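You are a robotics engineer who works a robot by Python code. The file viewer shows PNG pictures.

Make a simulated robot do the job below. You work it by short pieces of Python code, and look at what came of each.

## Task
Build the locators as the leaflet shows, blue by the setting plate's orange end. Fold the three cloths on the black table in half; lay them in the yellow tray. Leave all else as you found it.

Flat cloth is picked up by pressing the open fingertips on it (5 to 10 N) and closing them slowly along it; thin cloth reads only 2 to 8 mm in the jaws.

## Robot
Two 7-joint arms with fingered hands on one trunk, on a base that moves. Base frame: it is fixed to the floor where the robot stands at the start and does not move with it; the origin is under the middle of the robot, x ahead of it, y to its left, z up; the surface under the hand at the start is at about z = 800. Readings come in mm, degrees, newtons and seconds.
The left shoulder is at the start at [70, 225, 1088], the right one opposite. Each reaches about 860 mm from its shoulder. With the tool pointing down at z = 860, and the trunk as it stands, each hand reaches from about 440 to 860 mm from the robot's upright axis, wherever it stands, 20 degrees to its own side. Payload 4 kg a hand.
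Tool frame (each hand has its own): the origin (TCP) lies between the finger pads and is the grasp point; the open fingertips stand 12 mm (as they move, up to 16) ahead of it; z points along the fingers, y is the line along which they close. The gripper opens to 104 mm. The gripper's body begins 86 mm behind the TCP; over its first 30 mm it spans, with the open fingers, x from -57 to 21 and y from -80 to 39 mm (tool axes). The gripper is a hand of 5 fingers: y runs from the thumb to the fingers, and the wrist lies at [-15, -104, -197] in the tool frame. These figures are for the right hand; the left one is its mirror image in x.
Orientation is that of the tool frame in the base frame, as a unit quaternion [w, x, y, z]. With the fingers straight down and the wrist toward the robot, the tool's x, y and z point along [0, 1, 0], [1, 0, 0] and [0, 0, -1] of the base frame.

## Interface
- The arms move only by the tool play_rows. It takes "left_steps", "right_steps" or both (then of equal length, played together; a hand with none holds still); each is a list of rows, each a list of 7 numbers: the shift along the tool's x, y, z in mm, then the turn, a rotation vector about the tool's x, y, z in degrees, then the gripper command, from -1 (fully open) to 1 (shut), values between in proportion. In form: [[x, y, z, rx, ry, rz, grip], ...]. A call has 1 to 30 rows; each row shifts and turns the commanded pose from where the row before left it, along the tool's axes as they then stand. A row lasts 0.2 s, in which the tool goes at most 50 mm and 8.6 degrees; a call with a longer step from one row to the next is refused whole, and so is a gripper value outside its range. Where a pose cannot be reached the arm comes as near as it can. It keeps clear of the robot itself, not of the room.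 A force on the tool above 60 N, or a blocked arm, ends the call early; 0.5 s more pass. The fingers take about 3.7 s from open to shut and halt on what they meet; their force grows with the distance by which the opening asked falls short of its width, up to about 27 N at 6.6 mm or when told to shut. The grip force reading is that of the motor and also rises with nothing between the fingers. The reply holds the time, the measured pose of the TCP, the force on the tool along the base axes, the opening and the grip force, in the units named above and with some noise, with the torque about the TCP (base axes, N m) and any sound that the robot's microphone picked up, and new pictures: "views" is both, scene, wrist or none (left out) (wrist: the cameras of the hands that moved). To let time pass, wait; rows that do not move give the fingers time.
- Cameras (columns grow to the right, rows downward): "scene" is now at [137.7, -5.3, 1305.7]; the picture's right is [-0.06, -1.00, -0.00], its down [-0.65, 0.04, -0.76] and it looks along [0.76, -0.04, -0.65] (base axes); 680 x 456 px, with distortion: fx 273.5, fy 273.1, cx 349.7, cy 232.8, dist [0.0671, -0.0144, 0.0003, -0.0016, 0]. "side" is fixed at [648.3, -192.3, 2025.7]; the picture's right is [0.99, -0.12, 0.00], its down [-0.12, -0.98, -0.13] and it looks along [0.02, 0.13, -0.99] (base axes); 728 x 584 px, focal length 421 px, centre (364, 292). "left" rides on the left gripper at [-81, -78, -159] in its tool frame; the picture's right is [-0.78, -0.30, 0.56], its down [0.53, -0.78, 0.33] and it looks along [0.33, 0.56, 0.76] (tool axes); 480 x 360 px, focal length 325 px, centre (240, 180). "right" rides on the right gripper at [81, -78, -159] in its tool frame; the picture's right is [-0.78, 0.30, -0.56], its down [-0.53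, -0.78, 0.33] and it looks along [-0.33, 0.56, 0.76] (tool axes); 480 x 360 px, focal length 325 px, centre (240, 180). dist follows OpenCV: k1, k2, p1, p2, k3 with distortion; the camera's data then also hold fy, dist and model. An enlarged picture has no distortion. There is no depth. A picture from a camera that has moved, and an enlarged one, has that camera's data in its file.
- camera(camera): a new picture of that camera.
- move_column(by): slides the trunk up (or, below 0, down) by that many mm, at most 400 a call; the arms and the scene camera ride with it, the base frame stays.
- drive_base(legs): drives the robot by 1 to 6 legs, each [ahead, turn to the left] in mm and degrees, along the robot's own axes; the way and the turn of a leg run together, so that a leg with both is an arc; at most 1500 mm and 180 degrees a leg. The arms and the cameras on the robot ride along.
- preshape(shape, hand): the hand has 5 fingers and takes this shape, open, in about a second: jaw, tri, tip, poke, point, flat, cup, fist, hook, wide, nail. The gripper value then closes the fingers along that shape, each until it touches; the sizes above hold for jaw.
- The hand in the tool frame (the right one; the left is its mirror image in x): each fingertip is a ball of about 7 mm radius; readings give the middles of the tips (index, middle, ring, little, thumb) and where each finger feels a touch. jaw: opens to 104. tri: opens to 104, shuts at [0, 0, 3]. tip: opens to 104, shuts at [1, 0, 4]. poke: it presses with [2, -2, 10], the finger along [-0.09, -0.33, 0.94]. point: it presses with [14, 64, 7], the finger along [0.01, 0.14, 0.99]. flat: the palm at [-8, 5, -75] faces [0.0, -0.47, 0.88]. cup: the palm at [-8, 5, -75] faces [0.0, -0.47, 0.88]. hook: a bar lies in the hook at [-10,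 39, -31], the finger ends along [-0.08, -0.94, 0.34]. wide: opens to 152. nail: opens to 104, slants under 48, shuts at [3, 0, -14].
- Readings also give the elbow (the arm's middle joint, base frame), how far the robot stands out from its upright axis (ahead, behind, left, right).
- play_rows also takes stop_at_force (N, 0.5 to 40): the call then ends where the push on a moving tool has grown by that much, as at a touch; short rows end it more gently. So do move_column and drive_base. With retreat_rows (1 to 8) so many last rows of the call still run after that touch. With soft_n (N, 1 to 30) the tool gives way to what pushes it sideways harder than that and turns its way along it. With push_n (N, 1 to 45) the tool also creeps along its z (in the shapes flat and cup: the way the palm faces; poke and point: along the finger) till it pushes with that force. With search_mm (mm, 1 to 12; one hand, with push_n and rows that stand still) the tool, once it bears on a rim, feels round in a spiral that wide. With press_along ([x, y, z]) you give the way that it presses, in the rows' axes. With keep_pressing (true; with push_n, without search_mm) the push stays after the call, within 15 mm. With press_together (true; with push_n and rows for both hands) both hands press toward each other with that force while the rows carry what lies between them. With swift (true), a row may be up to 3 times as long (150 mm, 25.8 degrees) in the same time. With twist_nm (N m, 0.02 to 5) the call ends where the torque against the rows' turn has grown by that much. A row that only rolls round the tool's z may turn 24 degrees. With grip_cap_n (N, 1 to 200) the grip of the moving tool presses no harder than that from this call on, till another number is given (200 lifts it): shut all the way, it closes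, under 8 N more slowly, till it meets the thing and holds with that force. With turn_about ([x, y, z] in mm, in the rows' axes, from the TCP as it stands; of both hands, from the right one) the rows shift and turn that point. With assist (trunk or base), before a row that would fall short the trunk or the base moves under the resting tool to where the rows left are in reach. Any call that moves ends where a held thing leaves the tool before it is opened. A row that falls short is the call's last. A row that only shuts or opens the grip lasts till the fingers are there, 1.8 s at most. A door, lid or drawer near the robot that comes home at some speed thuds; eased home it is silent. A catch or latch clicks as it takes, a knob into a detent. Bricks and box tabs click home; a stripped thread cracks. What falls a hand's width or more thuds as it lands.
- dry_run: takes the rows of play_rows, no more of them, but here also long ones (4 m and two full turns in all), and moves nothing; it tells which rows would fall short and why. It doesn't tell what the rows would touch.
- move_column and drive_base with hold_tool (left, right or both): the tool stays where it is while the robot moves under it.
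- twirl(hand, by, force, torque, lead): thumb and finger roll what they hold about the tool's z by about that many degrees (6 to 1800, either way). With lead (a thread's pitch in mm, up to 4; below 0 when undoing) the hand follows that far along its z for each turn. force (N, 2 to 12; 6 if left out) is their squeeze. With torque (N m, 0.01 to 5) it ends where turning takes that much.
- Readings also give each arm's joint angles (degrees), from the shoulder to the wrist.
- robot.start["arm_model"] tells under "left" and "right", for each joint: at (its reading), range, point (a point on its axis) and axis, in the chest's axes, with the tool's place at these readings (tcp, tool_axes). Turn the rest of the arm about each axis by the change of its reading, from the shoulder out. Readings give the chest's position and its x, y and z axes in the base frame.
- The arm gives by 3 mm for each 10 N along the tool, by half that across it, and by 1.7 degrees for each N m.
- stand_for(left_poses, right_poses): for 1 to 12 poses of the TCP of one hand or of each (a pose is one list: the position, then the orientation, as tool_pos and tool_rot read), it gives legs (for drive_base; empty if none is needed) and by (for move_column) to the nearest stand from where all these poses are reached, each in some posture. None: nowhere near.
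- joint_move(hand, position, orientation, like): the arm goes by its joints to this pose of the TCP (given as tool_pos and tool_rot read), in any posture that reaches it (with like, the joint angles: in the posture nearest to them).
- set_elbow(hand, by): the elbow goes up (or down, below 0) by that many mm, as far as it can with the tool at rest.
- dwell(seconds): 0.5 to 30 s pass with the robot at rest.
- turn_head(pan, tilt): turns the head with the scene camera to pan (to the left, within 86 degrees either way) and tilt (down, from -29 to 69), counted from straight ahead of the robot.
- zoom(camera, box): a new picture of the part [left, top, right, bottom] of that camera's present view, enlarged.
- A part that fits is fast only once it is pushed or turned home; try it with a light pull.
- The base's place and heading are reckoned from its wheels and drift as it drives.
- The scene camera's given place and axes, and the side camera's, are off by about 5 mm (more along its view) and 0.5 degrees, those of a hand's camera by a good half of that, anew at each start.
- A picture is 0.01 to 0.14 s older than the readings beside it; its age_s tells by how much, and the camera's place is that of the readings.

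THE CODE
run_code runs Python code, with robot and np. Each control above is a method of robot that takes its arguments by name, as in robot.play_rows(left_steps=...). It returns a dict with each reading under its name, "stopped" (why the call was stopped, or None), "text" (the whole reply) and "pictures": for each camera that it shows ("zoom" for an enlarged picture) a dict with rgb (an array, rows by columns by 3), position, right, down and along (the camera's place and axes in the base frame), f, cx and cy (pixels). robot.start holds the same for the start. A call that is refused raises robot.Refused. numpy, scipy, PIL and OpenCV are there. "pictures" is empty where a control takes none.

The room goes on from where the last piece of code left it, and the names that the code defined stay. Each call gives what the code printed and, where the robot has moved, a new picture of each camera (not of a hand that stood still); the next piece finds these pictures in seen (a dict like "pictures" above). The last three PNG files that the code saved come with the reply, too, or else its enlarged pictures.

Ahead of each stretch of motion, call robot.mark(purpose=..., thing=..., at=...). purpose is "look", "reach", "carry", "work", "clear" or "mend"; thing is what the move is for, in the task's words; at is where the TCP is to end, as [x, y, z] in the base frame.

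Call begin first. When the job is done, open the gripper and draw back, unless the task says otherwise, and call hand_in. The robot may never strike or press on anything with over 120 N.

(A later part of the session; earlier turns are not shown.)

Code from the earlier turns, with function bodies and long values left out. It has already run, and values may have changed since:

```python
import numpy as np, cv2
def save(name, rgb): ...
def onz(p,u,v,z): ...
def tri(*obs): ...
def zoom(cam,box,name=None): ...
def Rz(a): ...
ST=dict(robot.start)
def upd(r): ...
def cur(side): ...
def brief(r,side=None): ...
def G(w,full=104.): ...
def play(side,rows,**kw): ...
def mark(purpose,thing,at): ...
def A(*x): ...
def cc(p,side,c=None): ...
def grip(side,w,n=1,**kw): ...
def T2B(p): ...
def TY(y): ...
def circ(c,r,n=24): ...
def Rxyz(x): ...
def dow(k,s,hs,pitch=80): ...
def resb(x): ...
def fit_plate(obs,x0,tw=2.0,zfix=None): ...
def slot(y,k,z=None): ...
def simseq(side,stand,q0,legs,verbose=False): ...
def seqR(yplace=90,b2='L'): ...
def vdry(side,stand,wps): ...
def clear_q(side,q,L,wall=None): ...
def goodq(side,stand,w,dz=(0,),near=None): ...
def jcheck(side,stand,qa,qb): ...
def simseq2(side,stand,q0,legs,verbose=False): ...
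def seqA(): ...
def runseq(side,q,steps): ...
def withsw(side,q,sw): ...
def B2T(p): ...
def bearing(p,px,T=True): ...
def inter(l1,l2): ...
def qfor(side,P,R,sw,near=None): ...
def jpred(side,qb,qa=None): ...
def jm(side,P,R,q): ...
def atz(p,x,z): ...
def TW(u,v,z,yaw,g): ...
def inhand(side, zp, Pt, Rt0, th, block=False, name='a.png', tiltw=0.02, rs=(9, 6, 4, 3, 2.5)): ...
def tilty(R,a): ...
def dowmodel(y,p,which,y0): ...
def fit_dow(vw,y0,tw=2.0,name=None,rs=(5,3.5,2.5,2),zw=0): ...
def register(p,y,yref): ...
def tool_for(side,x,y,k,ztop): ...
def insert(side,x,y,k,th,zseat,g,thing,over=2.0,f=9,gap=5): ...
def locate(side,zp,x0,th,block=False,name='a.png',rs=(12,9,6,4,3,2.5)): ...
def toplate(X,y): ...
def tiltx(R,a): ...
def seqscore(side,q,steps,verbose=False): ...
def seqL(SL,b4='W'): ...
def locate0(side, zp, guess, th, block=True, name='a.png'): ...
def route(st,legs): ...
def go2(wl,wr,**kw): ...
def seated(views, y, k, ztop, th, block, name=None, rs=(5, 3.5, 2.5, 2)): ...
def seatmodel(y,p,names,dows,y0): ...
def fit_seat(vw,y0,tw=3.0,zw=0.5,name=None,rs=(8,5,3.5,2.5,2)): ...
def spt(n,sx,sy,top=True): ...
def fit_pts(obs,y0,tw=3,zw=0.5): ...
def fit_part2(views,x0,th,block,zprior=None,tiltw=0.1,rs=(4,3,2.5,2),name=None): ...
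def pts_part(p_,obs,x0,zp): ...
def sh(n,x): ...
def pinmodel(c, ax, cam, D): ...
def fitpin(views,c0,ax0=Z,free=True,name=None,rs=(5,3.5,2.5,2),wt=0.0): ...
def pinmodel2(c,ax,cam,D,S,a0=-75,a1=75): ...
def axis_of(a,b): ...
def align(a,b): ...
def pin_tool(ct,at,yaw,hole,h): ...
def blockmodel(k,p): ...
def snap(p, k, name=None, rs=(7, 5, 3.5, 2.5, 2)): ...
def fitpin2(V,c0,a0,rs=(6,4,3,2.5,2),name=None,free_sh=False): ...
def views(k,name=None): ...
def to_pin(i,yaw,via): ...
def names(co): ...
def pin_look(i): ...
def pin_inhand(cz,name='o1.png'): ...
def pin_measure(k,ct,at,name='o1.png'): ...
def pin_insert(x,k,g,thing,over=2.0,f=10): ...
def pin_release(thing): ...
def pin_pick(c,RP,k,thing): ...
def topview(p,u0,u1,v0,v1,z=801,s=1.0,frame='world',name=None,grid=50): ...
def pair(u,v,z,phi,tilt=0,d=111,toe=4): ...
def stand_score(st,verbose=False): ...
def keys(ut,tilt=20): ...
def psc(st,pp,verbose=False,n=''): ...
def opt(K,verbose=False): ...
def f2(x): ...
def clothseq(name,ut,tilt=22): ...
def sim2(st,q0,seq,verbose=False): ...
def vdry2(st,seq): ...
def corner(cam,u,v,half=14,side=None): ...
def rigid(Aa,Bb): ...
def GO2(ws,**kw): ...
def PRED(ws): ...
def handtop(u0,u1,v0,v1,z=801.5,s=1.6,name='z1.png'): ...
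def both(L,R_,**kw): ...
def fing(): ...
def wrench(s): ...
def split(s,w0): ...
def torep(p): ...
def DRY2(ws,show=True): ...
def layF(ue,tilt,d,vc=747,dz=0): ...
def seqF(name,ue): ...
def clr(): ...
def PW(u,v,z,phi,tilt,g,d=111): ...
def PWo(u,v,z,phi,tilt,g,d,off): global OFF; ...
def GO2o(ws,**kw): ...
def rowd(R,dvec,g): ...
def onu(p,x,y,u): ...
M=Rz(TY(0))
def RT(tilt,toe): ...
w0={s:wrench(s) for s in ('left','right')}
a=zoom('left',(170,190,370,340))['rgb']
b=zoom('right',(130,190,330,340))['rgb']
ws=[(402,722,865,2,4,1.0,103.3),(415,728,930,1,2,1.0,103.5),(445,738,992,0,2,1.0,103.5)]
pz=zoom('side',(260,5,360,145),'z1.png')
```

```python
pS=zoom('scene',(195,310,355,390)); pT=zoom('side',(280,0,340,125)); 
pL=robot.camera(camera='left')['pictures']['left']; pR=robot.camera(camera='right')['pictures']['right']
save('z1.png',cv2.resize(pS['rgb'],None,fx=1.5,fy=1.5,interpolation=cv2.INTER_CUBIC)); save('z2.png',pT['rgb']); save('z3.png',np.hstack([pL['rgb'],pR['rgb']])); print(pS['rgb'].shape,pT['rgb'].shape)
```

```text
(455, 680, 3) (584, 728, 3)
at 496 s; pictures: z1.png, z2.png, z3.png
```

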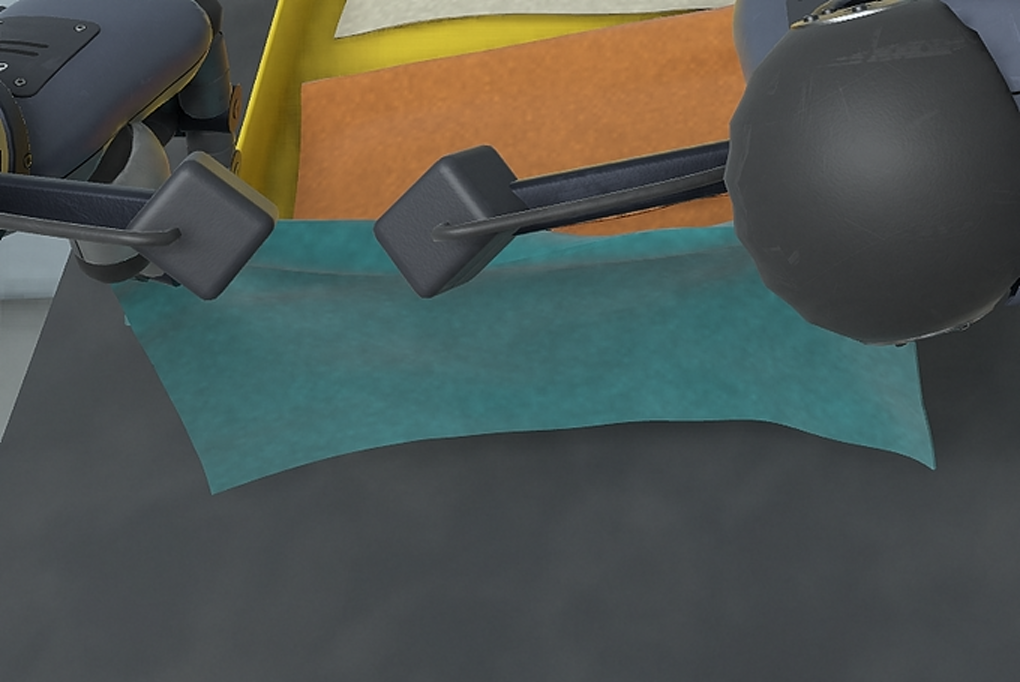

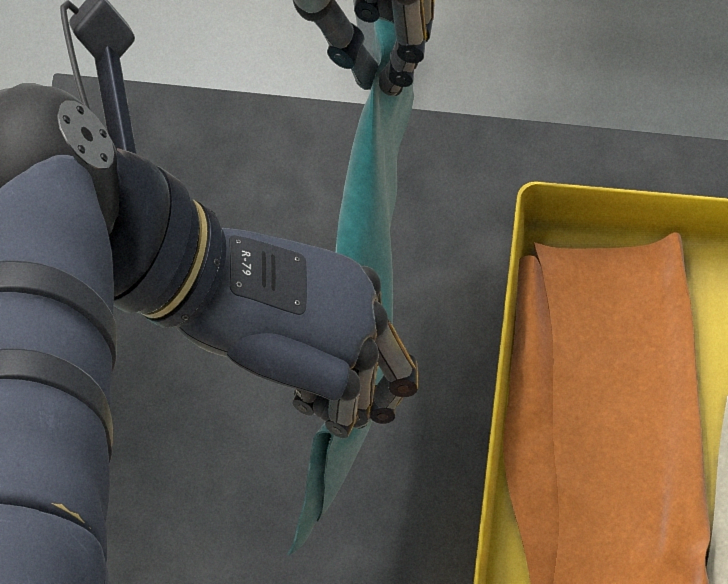

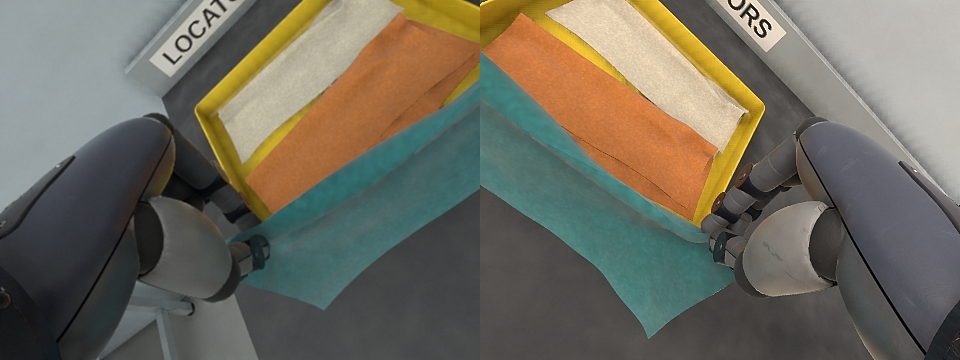

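```python
pTr=torep(pT)
for n,o in dict(nl=[(pS,213/1.5,493/1.5),(cc(pL,'left'),325,310)],nr=[(pS,935/1.5,468/1.5),(cc(pR,'right'),169,339),(pTr,290,553)]).items():
    X,e=tri(*o); print(n,B2T(X).round(),np.round(e,1))
for u_ in (445,452,460): print('fl',onu(pS,125/1.5,323/1.5,u_),'fr',onu(pTr,319,521,u_-12),'nearmid',onu(pS,550/1.5,430/1.5,u_-15))
for z_ in (870,890,910): print(z_,B2T(onz(pTr,319,521,z_)).round(), B2T(onz(pTr,412,95,z_)).round())
```

```text
nl [431. 881. 810.] [0.3 0.3]
nr [401. 599. 874.] [3.4 1.9 2.2]
fl [445. 886. 918.] fr [433. 584. 944.] nearmid [430. 743. 850.]
fl [452. 892. 905.] fr [440. 566. 975.] nearmid [437. 746. 835.]
fl [460. 899. 890.] fr [ 448.  545. 1011.] nearmid [445. 750. 818.]
870 [417. 626. 870.] [440. 926. 870.]
890 [421. 615. 890.] [444. 910. 890.]
910 [426. 603. 910.] [448. 893. 910.]
at 496 s; pictures: none, as the robot has not moved
```

```python
mark('carry','teal cloth',T2B(A(535,738,992))); clr()
r=upd(robot.drive_base(legs=[[90,0]])); brief(r); fing()
handtop(500,810,560,930,z=842,s=1.9,name='z2.png')
```

```text
stopped: None t 498.0
left [730.  680.9 992.1] yaw -20.2 z [ 0.04 -0.   -1.  ] F [1.8, -1.0, -2.4] w 6.6 f 13.8 q [68.3, 67.4, -93.0, 126.5, 31.7, -58.2, 69.5] el [533.0, 1017.0, 1264.0]
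right [680.8 480.4 991.3] yaw -6.5 z [ 0.04 -0.01 -1.  ] F [0.3, -1.0, 0.4] w 4.6 f 22.3 q [75.0, 16.5, -99.9, 111.3, 31.9, -84.6, 95.1] el [517.0, 176.0, 1232.0]
left [533.52 842.58 992.1 ] F [1.8, -1.0, -2.4] w 6.6 f 13.8 tips [[-1.9, 5.0, 2.2], [8.4, -1.8, -59.3], [0.0, -8.3, 2.1]] touch None
right [533.2  636.14 991.3 ] F [0.3, -1.0, 0.4] w 4.6 f 22.3 tips [[4.2, 8.0, 3.6], [-10.3, 11.1, 1.0], [-2.6, 0.3, 0.2]] touch None
at 500 s; pictures: scene, right, left, side, z2.png
```

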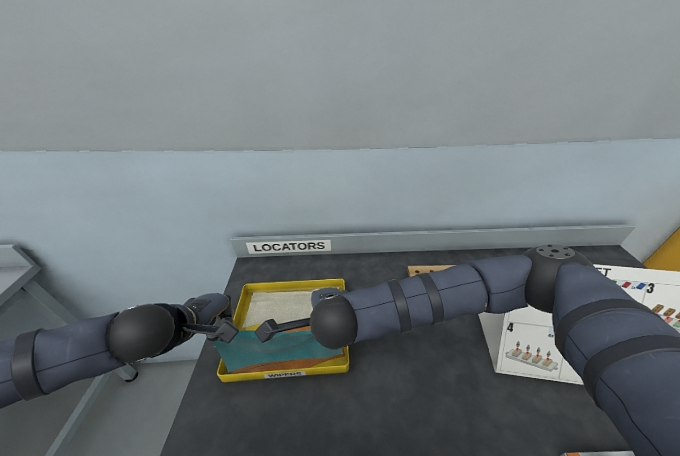

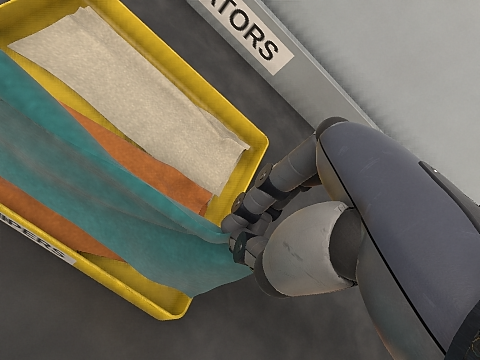

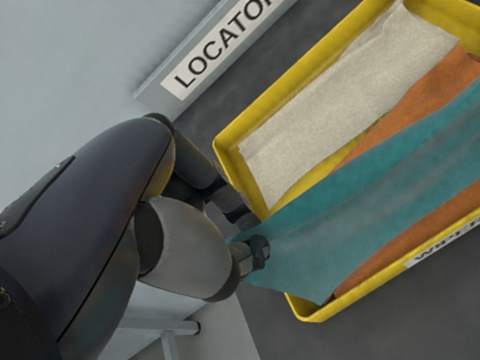

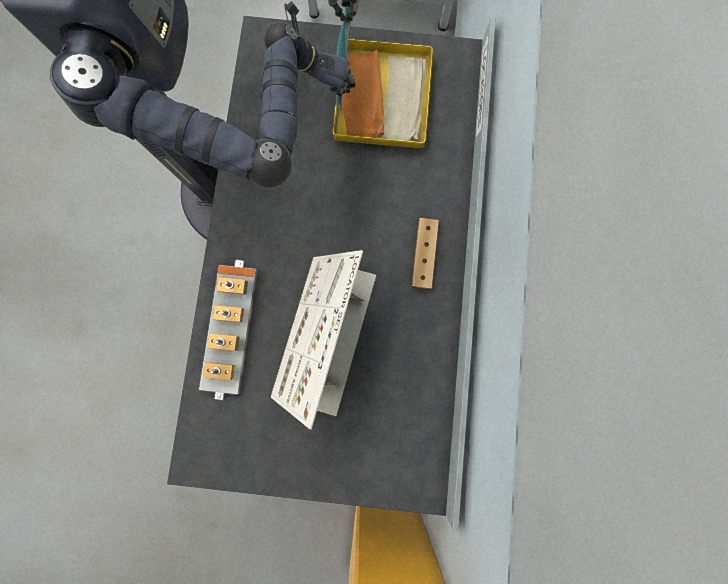

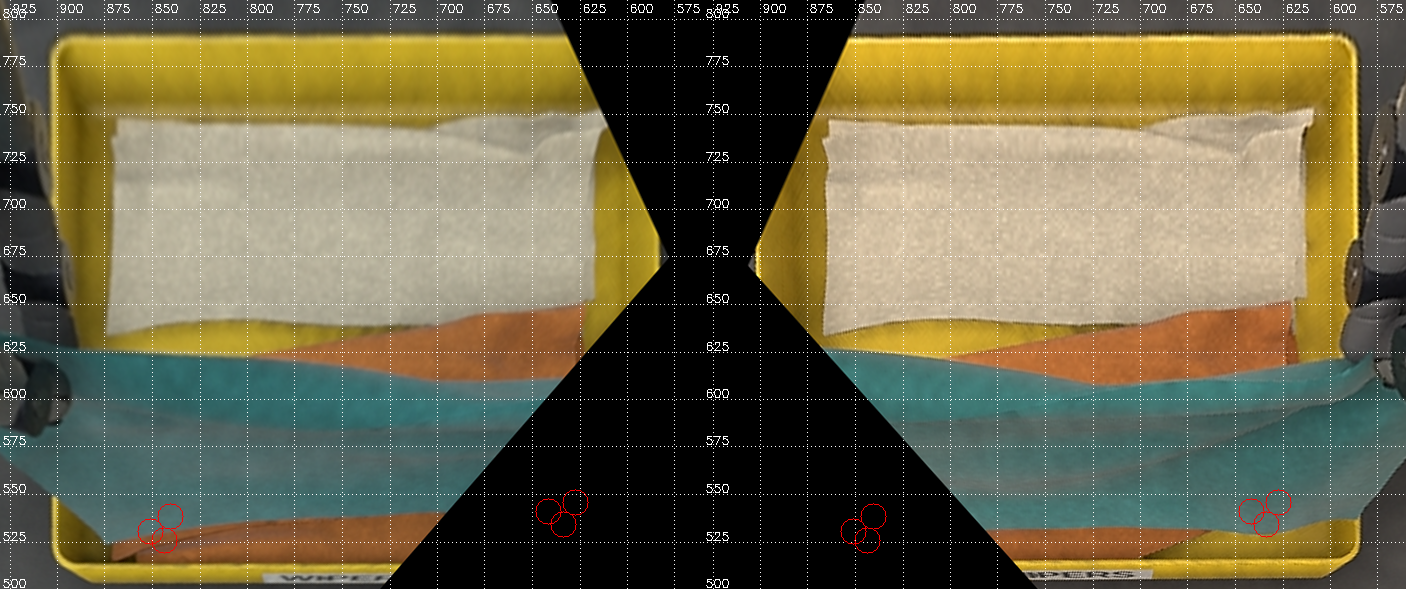

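```python
ws=[(630,738,990,0,4,1.0,103.5),(715,738,978,0,8,1.0,103.5),(738,738,958,0,9,1.0,103.5)]
lay=[(730,738,935,0,8,1.0,103.5),(720,738,905,0,7,1.0,103.5),(700,738,875,0,5,1.0,103.5),(672,738,848,0,2,1.0,103.5),(650,738,834,0,0,1.0,103.5)]
PRED(ws+lay); DRY2(ws+lay)
mark('carry','teal cloth',T2B(A(650,738,834))); clr()
r=GO2(ws,vmax=20); fing()
r=upd(robot.dwell(seconds=1.0))
pT=zoom('side',(340,0,450,160),'z1.png'); pS=zoom('scene',(215,230,365,350),'z3.png')
```

```text
rows 10 hand clr 546 arm clr 630 jointmargin 21 err 0 elbowz 1185 q [ 58.  44. -94.  82.  31. -36.  63.] el [ 590.  921. 1185.]
rows 10 hand clr 371 arm clr 231 jointmargin 29 err 0 elbowz 1164 q [  63.    7. -103.   68.   28.  -54.   83.] el [ 511.  231. 1164.]
every row is in reach
12 rows
stopped: None t 507.0
left [927.4 631.6 958.4] yaw -20.8 z [ 0.15 -0.04 -0.99] F [-0.9, -2.6, -2.2] w 6.6 f 14.2 q [69.4, 44.0, -90.5, 81.8, 38.4, -39.4, 54.9] el [612.0, 914.0, 1230.0]
right [878.8 430.7 958.7] yaw -6.3 z [ 0.16 -0.03 -0.99] F [0.2, -1.4, 0.2] w 4.6 f 22.0 q [73.8, 8.0, -98.4, 67.5, 31.3, -55.1, 76.8] el [533.0, 222.0, 1224.0]
left [736.98 841.44 958.4 ] F [-0.9, -2.6, -2.2] w 6.6 f 14.2 tips [[-1.9, 5.0, 2.2], [8.4, -1.8, -59.3], [0.0, -8.3, 2.1]] touch None
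right [737.34 634.74 958.7 ] F [0.2, -1.4, 0.2] w 4.6 f 22.0 tips [[4.2, 8.0, 3.6], [-10.3, 11.1, 1.0], [-2.6, 0.3, 0.2]] touch None
at 508 s; pictures: scene, right, left, side, z1.png, z3.png
```

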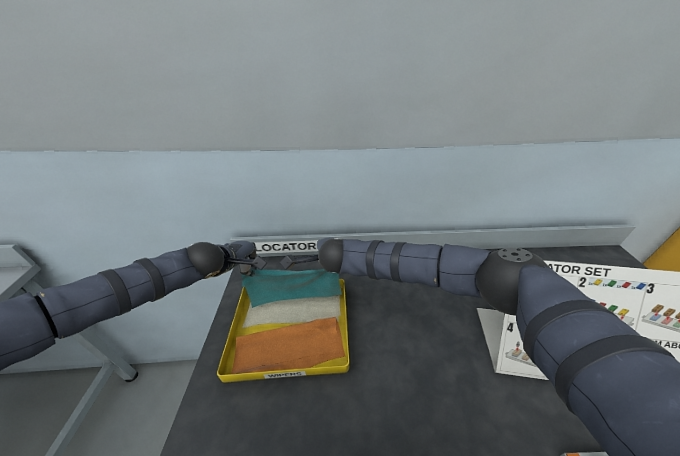

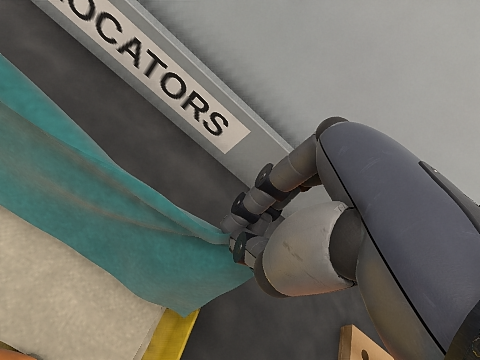

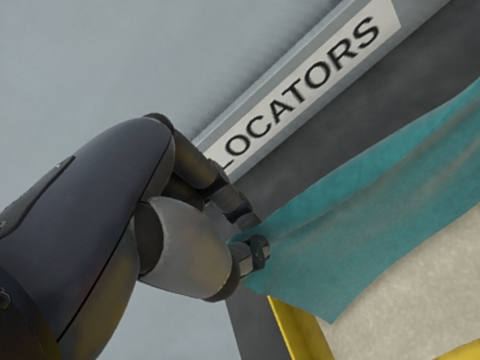

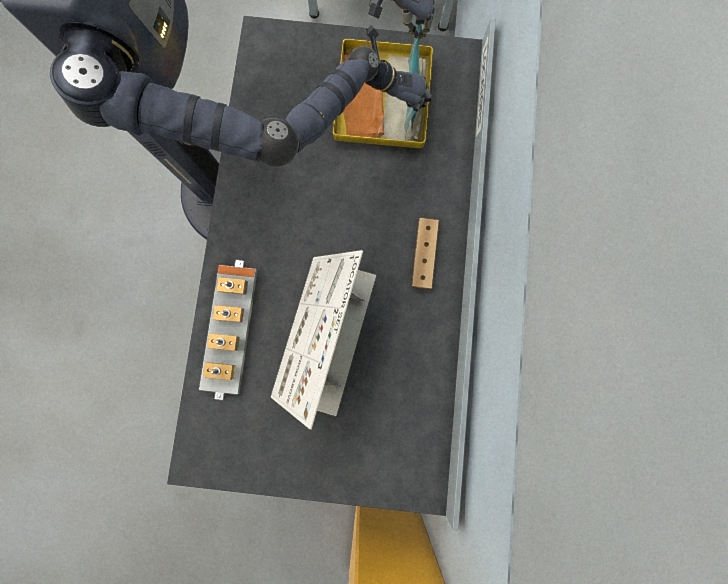

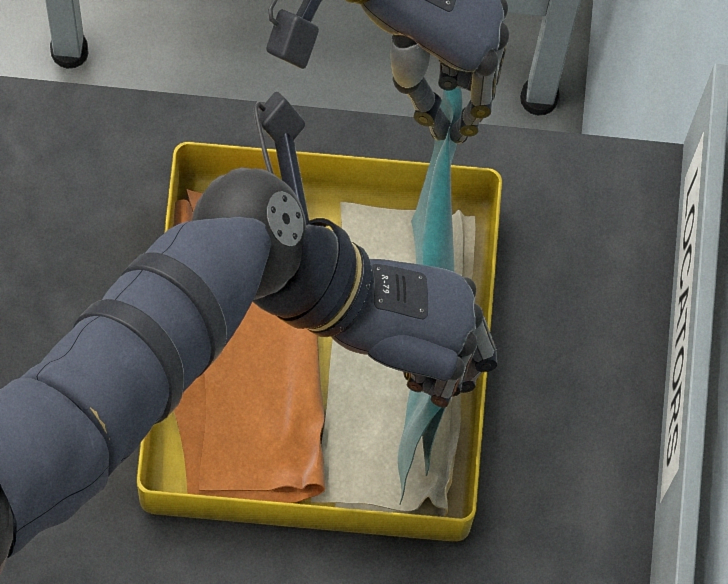

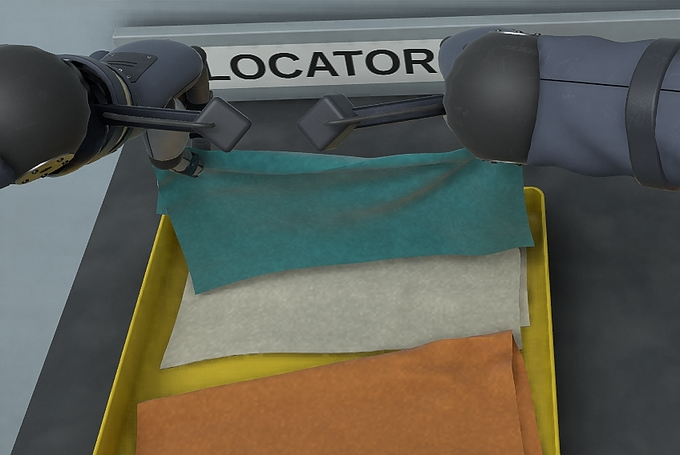

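```python
pTr=torep(pT)
for n,o in dict(nl=[(pS,195,294),(pTr,413,218)],nr=[(pS,533,246),(pTr,402,503)]).items():
    X,e=tri(*o); print(n,B2T(X).round(),np.round(e,1))
for u_ in (735,742,750): print('fl',onu(pS,157,213,u_),'nearmid',onu(pS,370,258,u_-12))
for z_ in (850,865,880): print(z_,B2T(onz(pTr,427,474,z_)).round())
```

```text
nl [719. 874. 801.] [2.3 2.3]
nr [732. 596. 830.] [2.7 2.7]
fl [735. 886. 884.] nearmid [723. 726. 831.]
fl [742. 890. 875.] nearmid [730. 728. 822.]
fl [750. 894. 866.] nearmid [738. 730. 811.]
850 [750. 615. 850.]
865 [749. 607. 865.]
880 [748. 598. 880.]
at 508 s; pictures: none, as the robot has not moved
```

```python
a=zoom('side',(385,95,435,140)); b=zoom('side',(390,10,440,70)); save('z1.png',np.hstack([a['rgb'],b['rgb']]))
c_=zoom('scene',(235,265,285,315)); d_=zoom('scene',(315,265,365,305)); save('z2.png',np.hstack([c_['rgb'],d_['rgb']]))
pL=cc(robot.camera(camera='left')['pictures']['left'],'left'); pR=cc(robot.camera(camera='right')['pictures']['right'],'right'); save('z3.png',np.hstack([pL['rgb'],pR['rgb']]))
```

```text
at 508 s; pictures: z1.png, z2.png, z3.png
```

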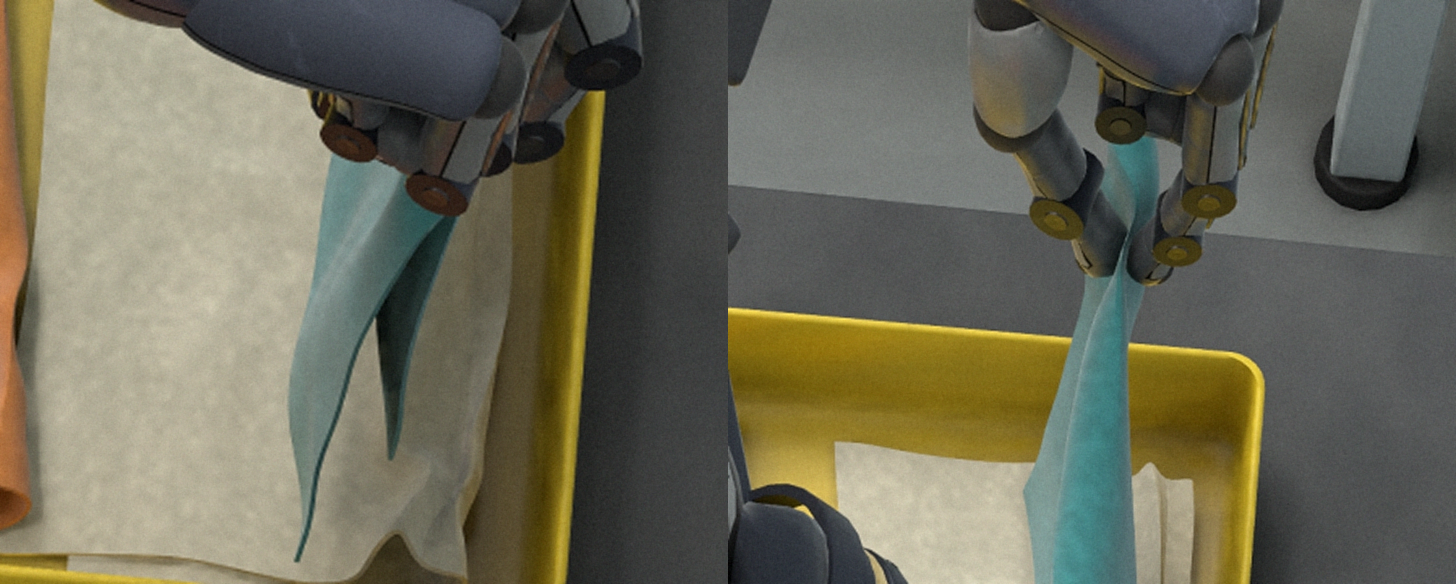

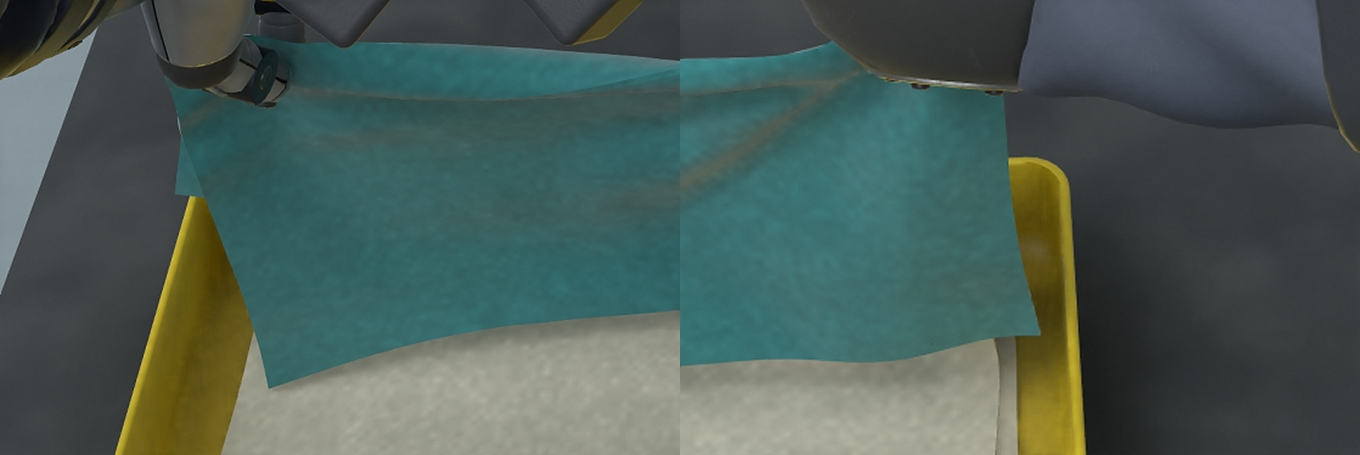

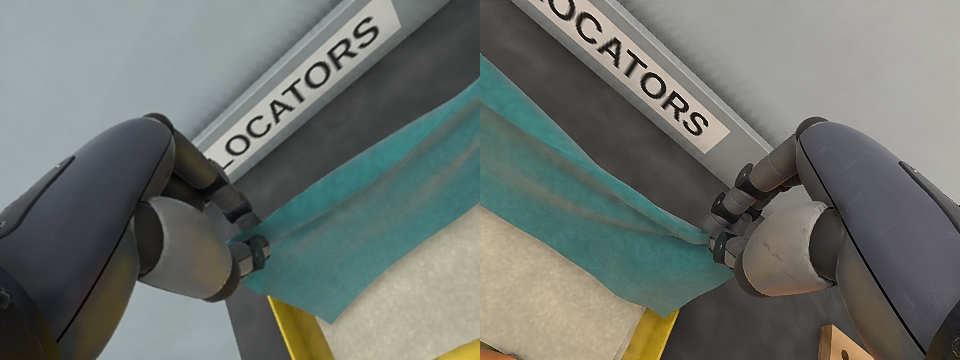

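```python
def sh(p,dv): q=dict(p); q['position']=np.array(p['position'])+Rz(TY(0))@A(*dv); return q
ar,br=torep(a),torep(b)
# checks
P,R=cur('left'); th=P+R@np.array(ST['left_fingertips'][4]); print('thumb',B2T(th).round(1),'side',B2T(onz(br,1098-728,262,th[2])).round(1),'scene',B2T(onz(c_,272,78,th[2])).round(1))
print('rim far right scene',B2T(onz(d_,1030-680,160,842)).round(1),' rim right',B2T(onz(d_,1075-680,330,842)).round(1),'rim left',B2T(onz(c_,152,330,842)).round(1))
print('white corner scene',B2T(onz(pS,160,368,806)).round(1),'side',B2T(onz(br,836-728,442,806)).round(1))
```

```text
thumb [729.8 842.4 954.3] side [727.9 833.1 954.3] scene [720.1 836.6 954.3]
rim far right scene [781. 594. 842.]  rim right [721.2 583.3 842. ] rim left [712.  899.3 842. ]
white corner scene [647.8 882.3 806. ] side [656.3 881.1 806. ]
at 508 s; pictures: none, as the robot has not moved
```

```python
a2,b2=sh(ar,(2,4,0)),sh(br,(2,4,0)); c2,d2=sh(c_,(9.5,3,0)),sh(d_,(9.5,2,0))
PLp=B2T(cur('left')[0]); PRp=B2T(cur('right')[0])
X,e=tri((c2,269,388),(b2,1023-728,493),(pL,331,324)); X=B2T(X); print('nl',X.round(),np.round(e,1),np.linalg.norm(X-PLp).round())
X,e=tri((d2,1040-680,334),(a2,297,561),(pR,183,317)); X=B2T(X); print('nr',X.round(),np.round(e,1),np.linalg.norm(X-PRp).round())
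for u_ in (738,745,752): X=onu(c2,175,194,u_); print('fl',X,np.linalg.norm(X-PLp).round())
for z_ in (845,855,865,875): X=B2T(onz(a2,390,460,z_)); print('fr',X.round(),np.linalg.norm(X-PRp).round())
for z_ in (875,885,895): print(z_,B2T(onz(b2,1137-728,300,z_)).round())
```

```text
nl [720. 871. 809.] [0.1 0.2 0.3] 153.0
nr [732. 595. 839.] [0.6 1.2 1. ] 126.0
fl [738. 887. 891.] 81.0
fl [745. 890. 883.] 89.0
fl [752. 894. 874.] 100.0
fr [752. 620. 845.] 115.0
fr [751. 614. 855.] 106.0
fr [751. 609. 865.] 98.0
fr [750. 603. 875.] 90.0
875 [747. 890. 875.]
885 [746. 882. 885.]
895 [746. 874. 895.]
at 508 s; pictures: none, as the robot has not moved
```

```python
ws=[(722,736,1005,0,7,1.0,103.5),(640,660,1018,0,4,1.0,103.5),(510,490,1012,2,1,1.0,103.5),(445,418,975,4,0,1.0,103.5)]
lay=[(460,416,940,4,0,1.0,103.5),(490,416,902,4,2,1.0,103.5),(530,416,866,4,4,1.0,103.5),(570,416,838,4,6,1.0,103.5),(600,416,826,4,7,1.0,103.3),(618,416,822,4,8,1.0,103.3)]
PRED(ws+lay); DRY2(ws+lay)
mark('mend','teal cloth',T2B(A(618,416,822))); clr()
r=GO2(ws,vmax=28); fing()
if r and not r['stopped']:
    r=GO2(lay,vmax=20); fing()
pz2=zoom('scene',(335,285,485,385),'z3.png')
pz=zoom('side',(300,130,410,260))
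topview(pz,440,700,220,610,z=802,s=3.0,name='z1.png',grid=25)
handtop(440,700,250,600,z=802,s=2.0,name='z2.png')
```

```text
rows 20 hand clr 227 arm clr 310 jointmargin 12 err 0 elbowz 1133 q [  57.    0. -104.   69.   12.  -64.   96.] el [ 596.  679. 1134.]
rows 20 hand clr 45 arm clr 80 jointmargin 7 err 0 elbowz 1205 q [  59.   53. -105.   87.    2.  -26.   89.] el [ 351.   34. 1205.]
every row is in reach
21 rows
stopped: None t 513.0
left [561.  391.7 974.6] yaw -16.9 z [ 0.01 -0.   -1.  ] F [-0.2, -1.9, -2.1] w 6.6 f 14.2 q [63.5, 5.5, -98.0, 115.4, 25.2, -102.5, 102.6] el [624.0, 703.0, 1168.0]
right [525.8 187.9 976.5] yaw -2.9 z [ 0. -0. -1.] F [1.5, -1.1, 1.3] w 4.6 f 22.1 q [72.8, 84.0, -107.4, 136.4, 25.0, -48.0, 68.2] el [206.0, -9.0, 1296.0]
left [437.82 521.59 974.6 ] F [-0.2, -1.9, -2.1] w 6.6 f 14.2 tips [[-1.9, 5.0, 2.2], [8.4, -1.8, -59.3], [0.0, -8.3, 2.1]] touch None
right [451.89 315.25 976.5 ] F [1.5, -1.1, 1.3] w 4.6 f 22.1 tips [[4.2, 8.0, 3.6], [-10.3, 11.1, 1.0], [-2.6, 0.3, 0.2]] touch None
14 rows
stopped: None t 516.9
left [727.8 347.9 821.2] yaw -16.6 z [ 0.13 -0.03 -0.99] F [-0.8, -2.7, -2.3] w 6.6 f 14.2 q [57.2, 0.3, -104.6, 68.8, 12.8, -64.0, 96.8] el [598.0, 679.0, 1135.0]
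right [694.  144.7 822. ] yaw -2.4 z [ 0.14 -0.03 -0.99] F [-0.5, -2.0, -0.2] w 4.4 f 22.2 q [59.5, 53.0, -105.4, 87.3, 2.8, -26.3, 88.6] el [351.0, 33.0, 1205.0]
left [610.25 518.54 821.2 ] F [-0.8, -2.7, -2.3] w 6.6 f 14.2 tips [[-1.9, 5.0, 2.2], [8.4, -1.8, -59.3], [0.0, -8.3, 2.1]] touch None
right [625.53 313.11 822.  ] F [-0.5, -2.0, -0.2] w 4.4 f 22.2 tips [[4.2, 8.0, 3.6], [-10.3, 11.1, 1.0], [-2.6, 0.3, 0.2]] touch None
at 518 s; pictures: scene, right, left, side, z3.png, z1.png, z2.png
```

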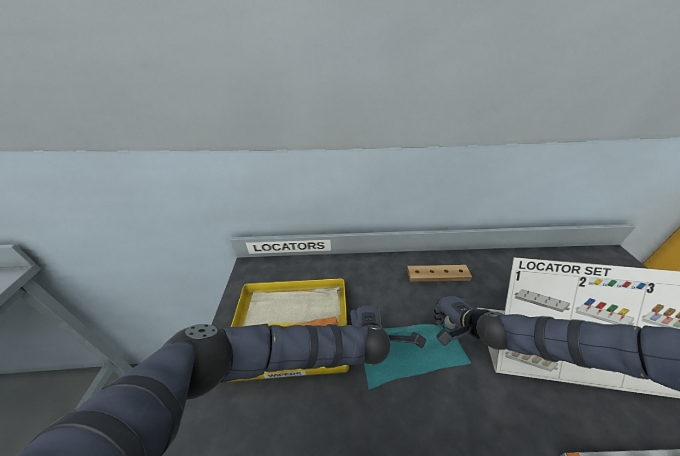

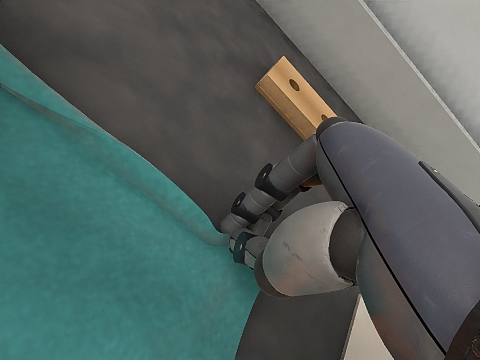

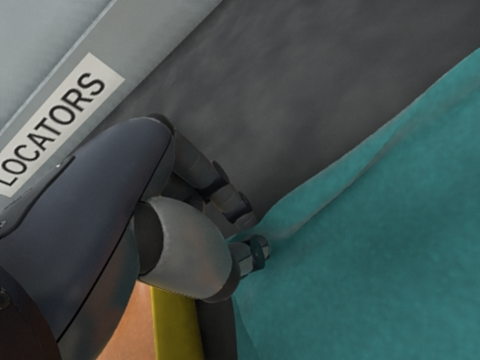

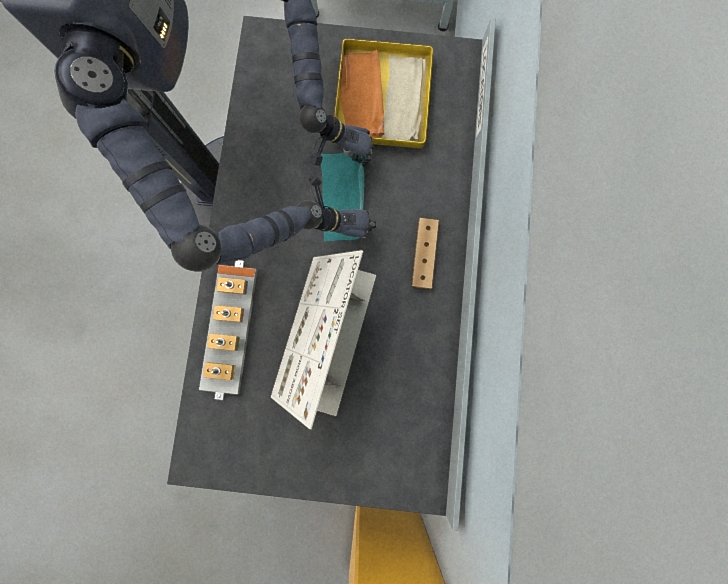

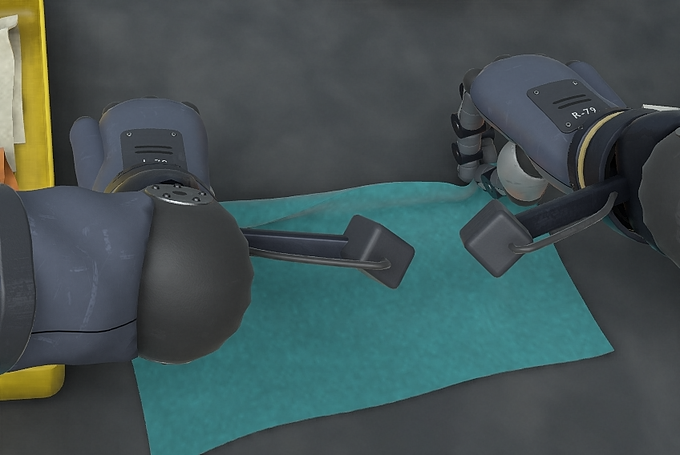

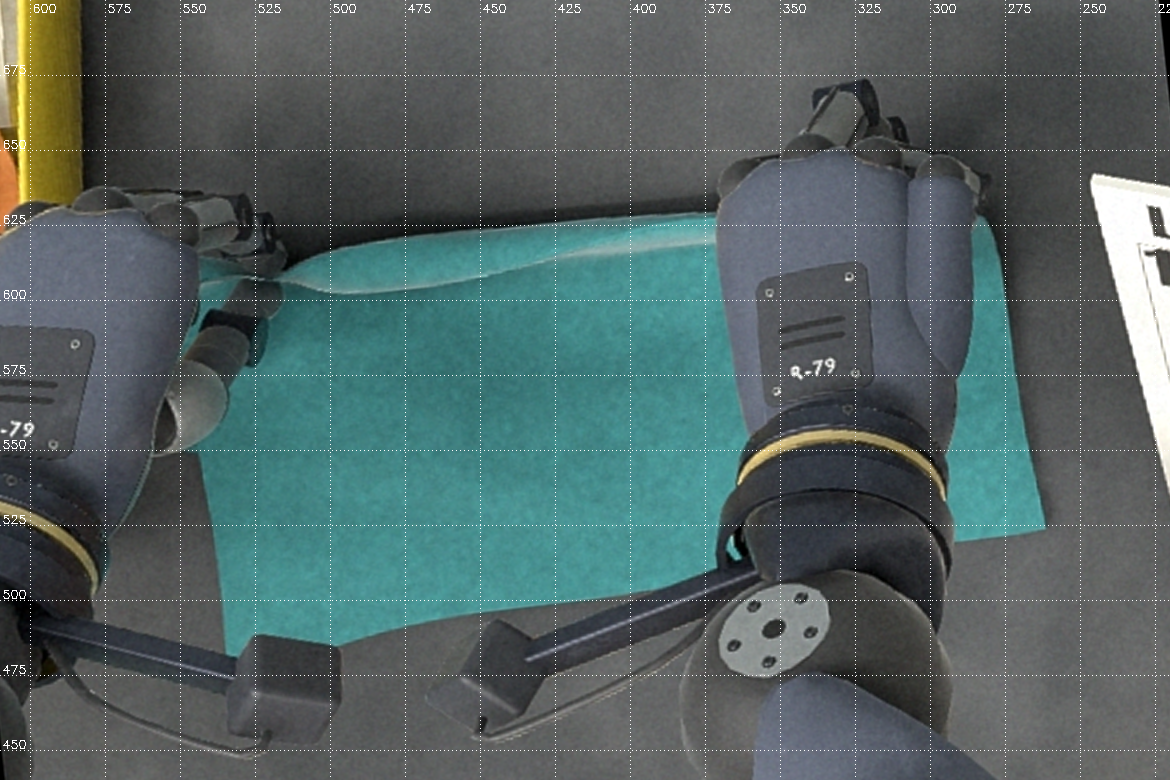

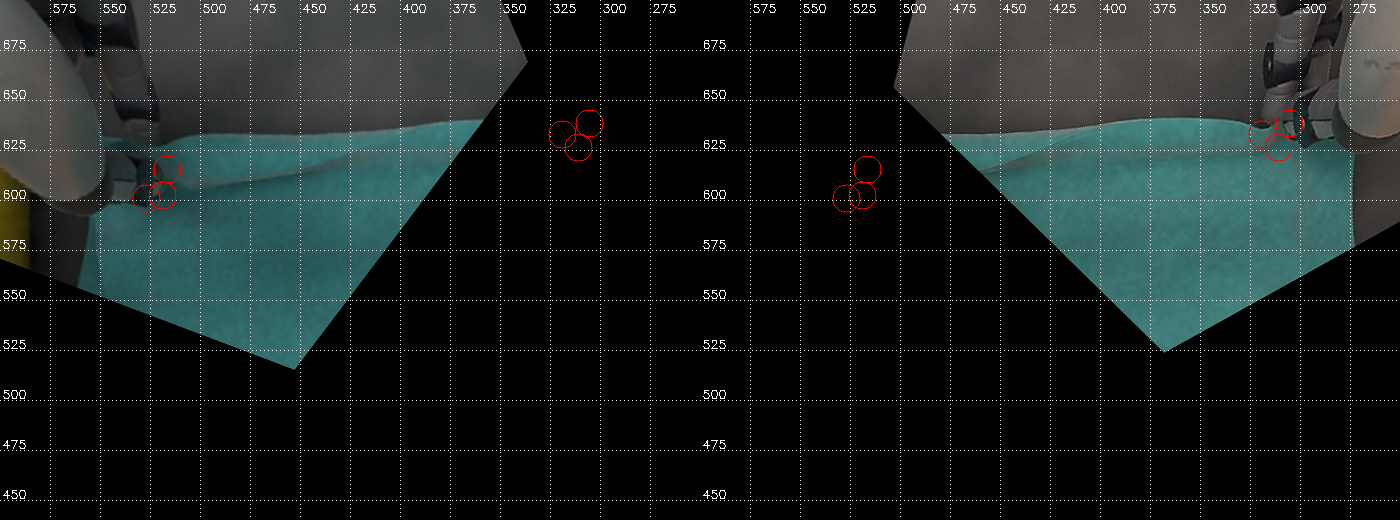

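```python
mark('mend','teal cloth',T2B(A(615,518,822))); clr()
r=grip('left',34); fing()
P,R=cur('left'); print([B2T(P+R@np.array(ST['left_fingertips'][i])).round(1) for i in (0,4)])
handtop(480,700,430,610,z=802,s=3.5,name='z2.png')
pz=zoom('side',(310,20,450,200))
topview(pz,450,810,430,930,z=804,s=2.2,name='z1.png',grid=25)
p=zoom('left',(170,160,420,360),'z3.png')
```

```text
left [610.   518.68 821.3 ] F [-0.8, -2.6, -2.4] w 33.7 f 0.0 tips [[0.2, 24.6, 3.8], [9.9, -4.7, -46.9], [-0.1, -25.0, 2.7]] touch None
right [625.68 312.94 822.6 ] F [-0.3, -2.1, -0.7] w 4.4 f 22.5 tips [[4.4, 6.7, 4.1], [-10.3, 11.1, 1.0], [-2.6, 0.3, 0.2]] touch None
[array([634.9, 517.7, 820.9]), array([585.6, 519.8, 815.2])]
at 519 s; pictures: scene, left, side, z2.png, z1.png, z3.png
```

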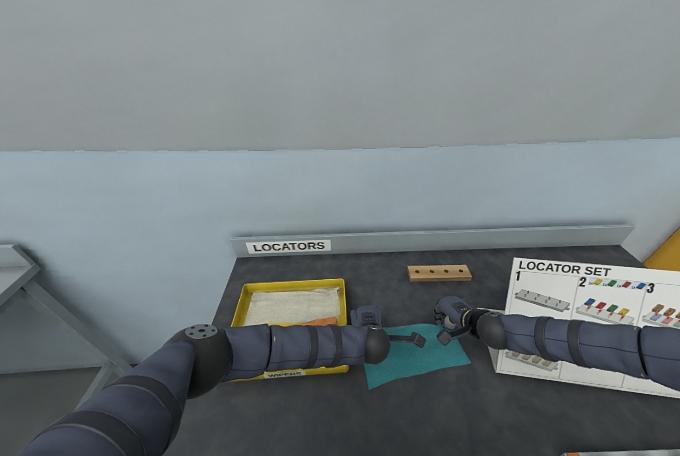

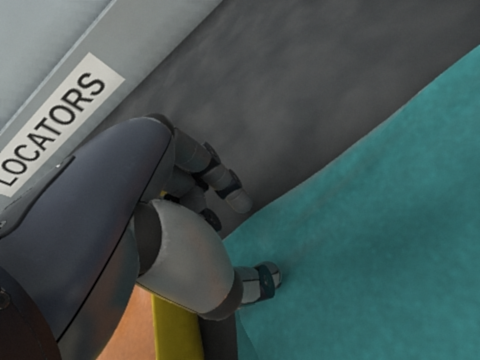

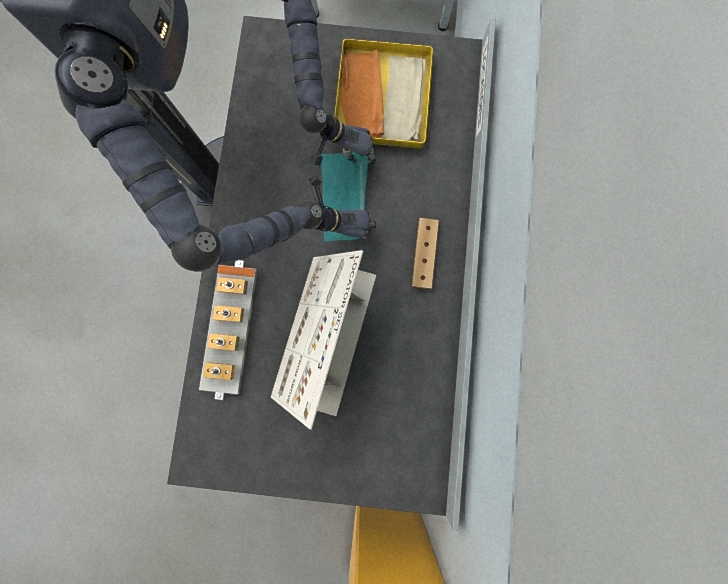

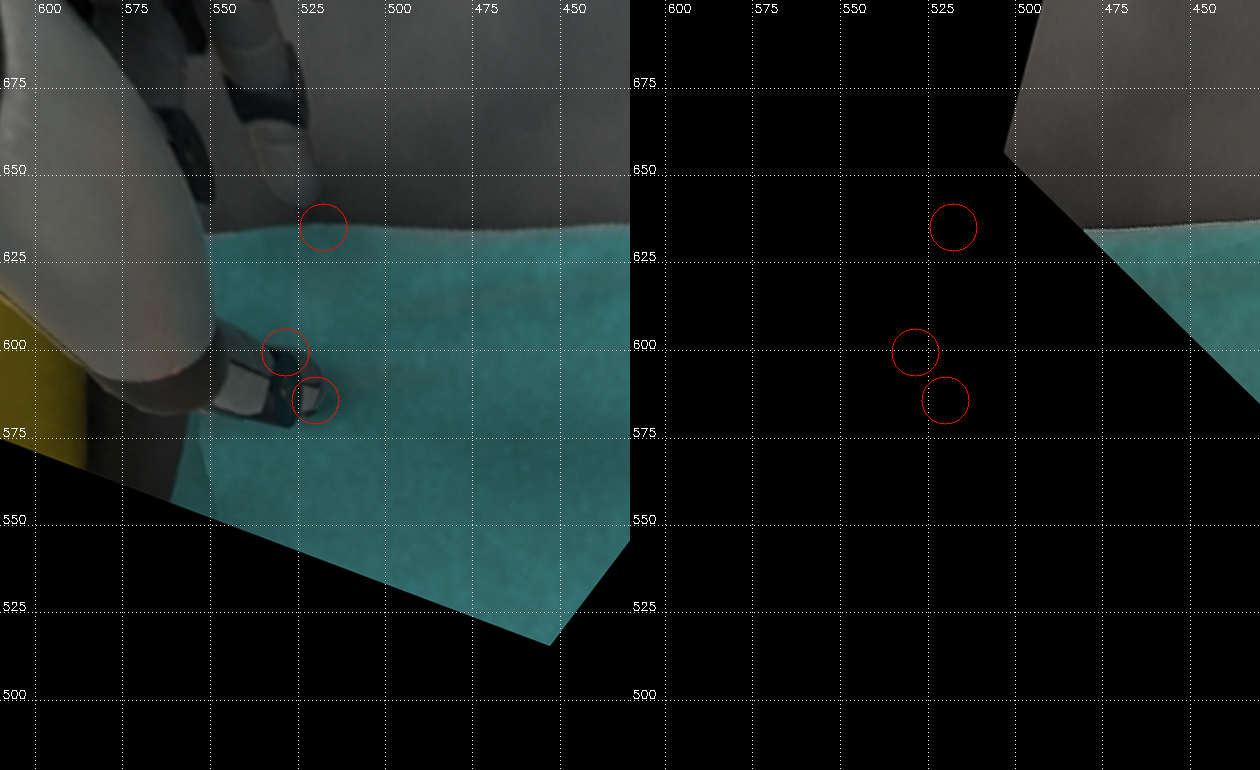

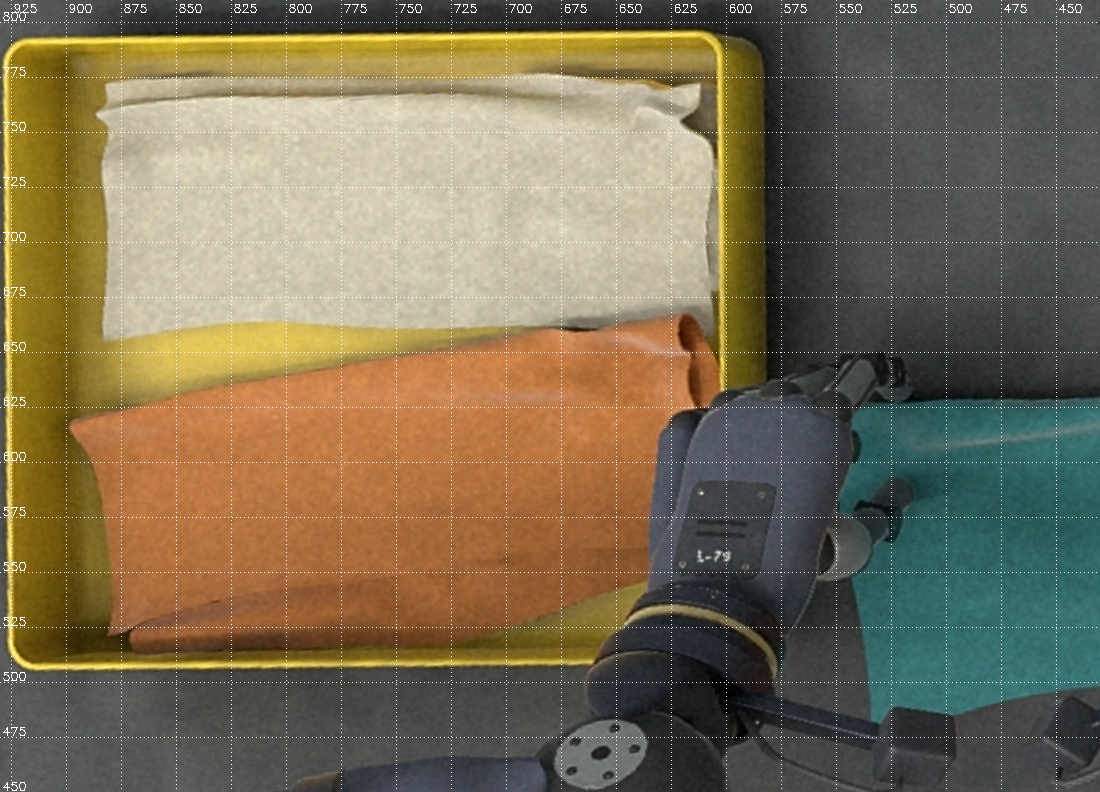

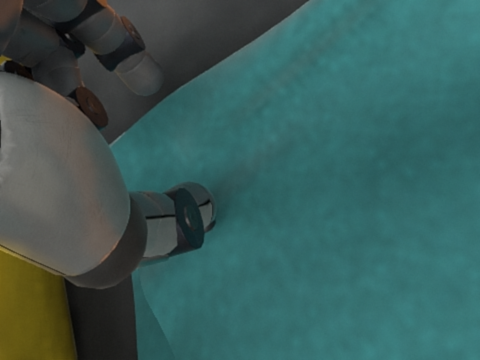

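```python
P,R=cur('left'); g34=G(34); mark('work','teal cloth',P+M@A(42,3,-5)); clr(); w0['left']=wrench('left')
dn=list(map(float,R.T@A(0,0,-1)))
r=play('left',[rowd(R,A(0,0,-3),g34)]+[[0,0,0,0,0,0,g34]]*3+[rowd(R,M@A(7,0.5,0),g34)]*6,push_n=4,press_along=dn); brief(r,'left'); fing(); split('left',w0['left'])
P,R=cur('left'); print([B2T(P+R@np.array(ST['left_fingertips'][i])).round(1) for i in (0,4)])
handtop(500,720,430,610,z=802,s=3.5,name='z2.png')
pz=zoom('side',(300,130,410,260))
topview(pz,460,720,220,610,z=802,s=3.0,name='z1.png',grid=25)
pz2=zoom('scene',(335,285,485,385),'z3.png')
```

```text
stopped: None t 521.0
left [767.8 340.8 816.2] yaw -16.6 z [ 0.13 -0.03 -0.99] F [-3.5, 0.7, 2.3] w 32.3 f 0.1 q [57.2, -2.4, -102.4, 57.9, 15.1, -56.4, 92.0] el [594.0, 663.0, 1136.0]
left [650.79 521.11 816.2 ] F [-3.5, 0.7, 2.3] w 32.3 f 0.1 tips [[-0.4, 23.6, 3.4], [9.9, -4.7, -46.9], [-0.6, -23.3, 3.0]] touch None
right [625.24 313.04 823.  ] F [-0.3, -2.2, -0.8] w 4.4 f 22.1 tips [[4.4, 6.7, 4.1], [-10.3, 11.1, 1.0], [-2.6, 0.3, 0.2]] touch None
left dF [-2.7  3.3  4.7] load at tool x,y [-83.  13.]
[array([674.6, 519.6, 815.9]), array([628.1, 521.7, 810.2])]
at 521 s; pictures: scene, left, side, z2.png, z1.png, z3.png
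```

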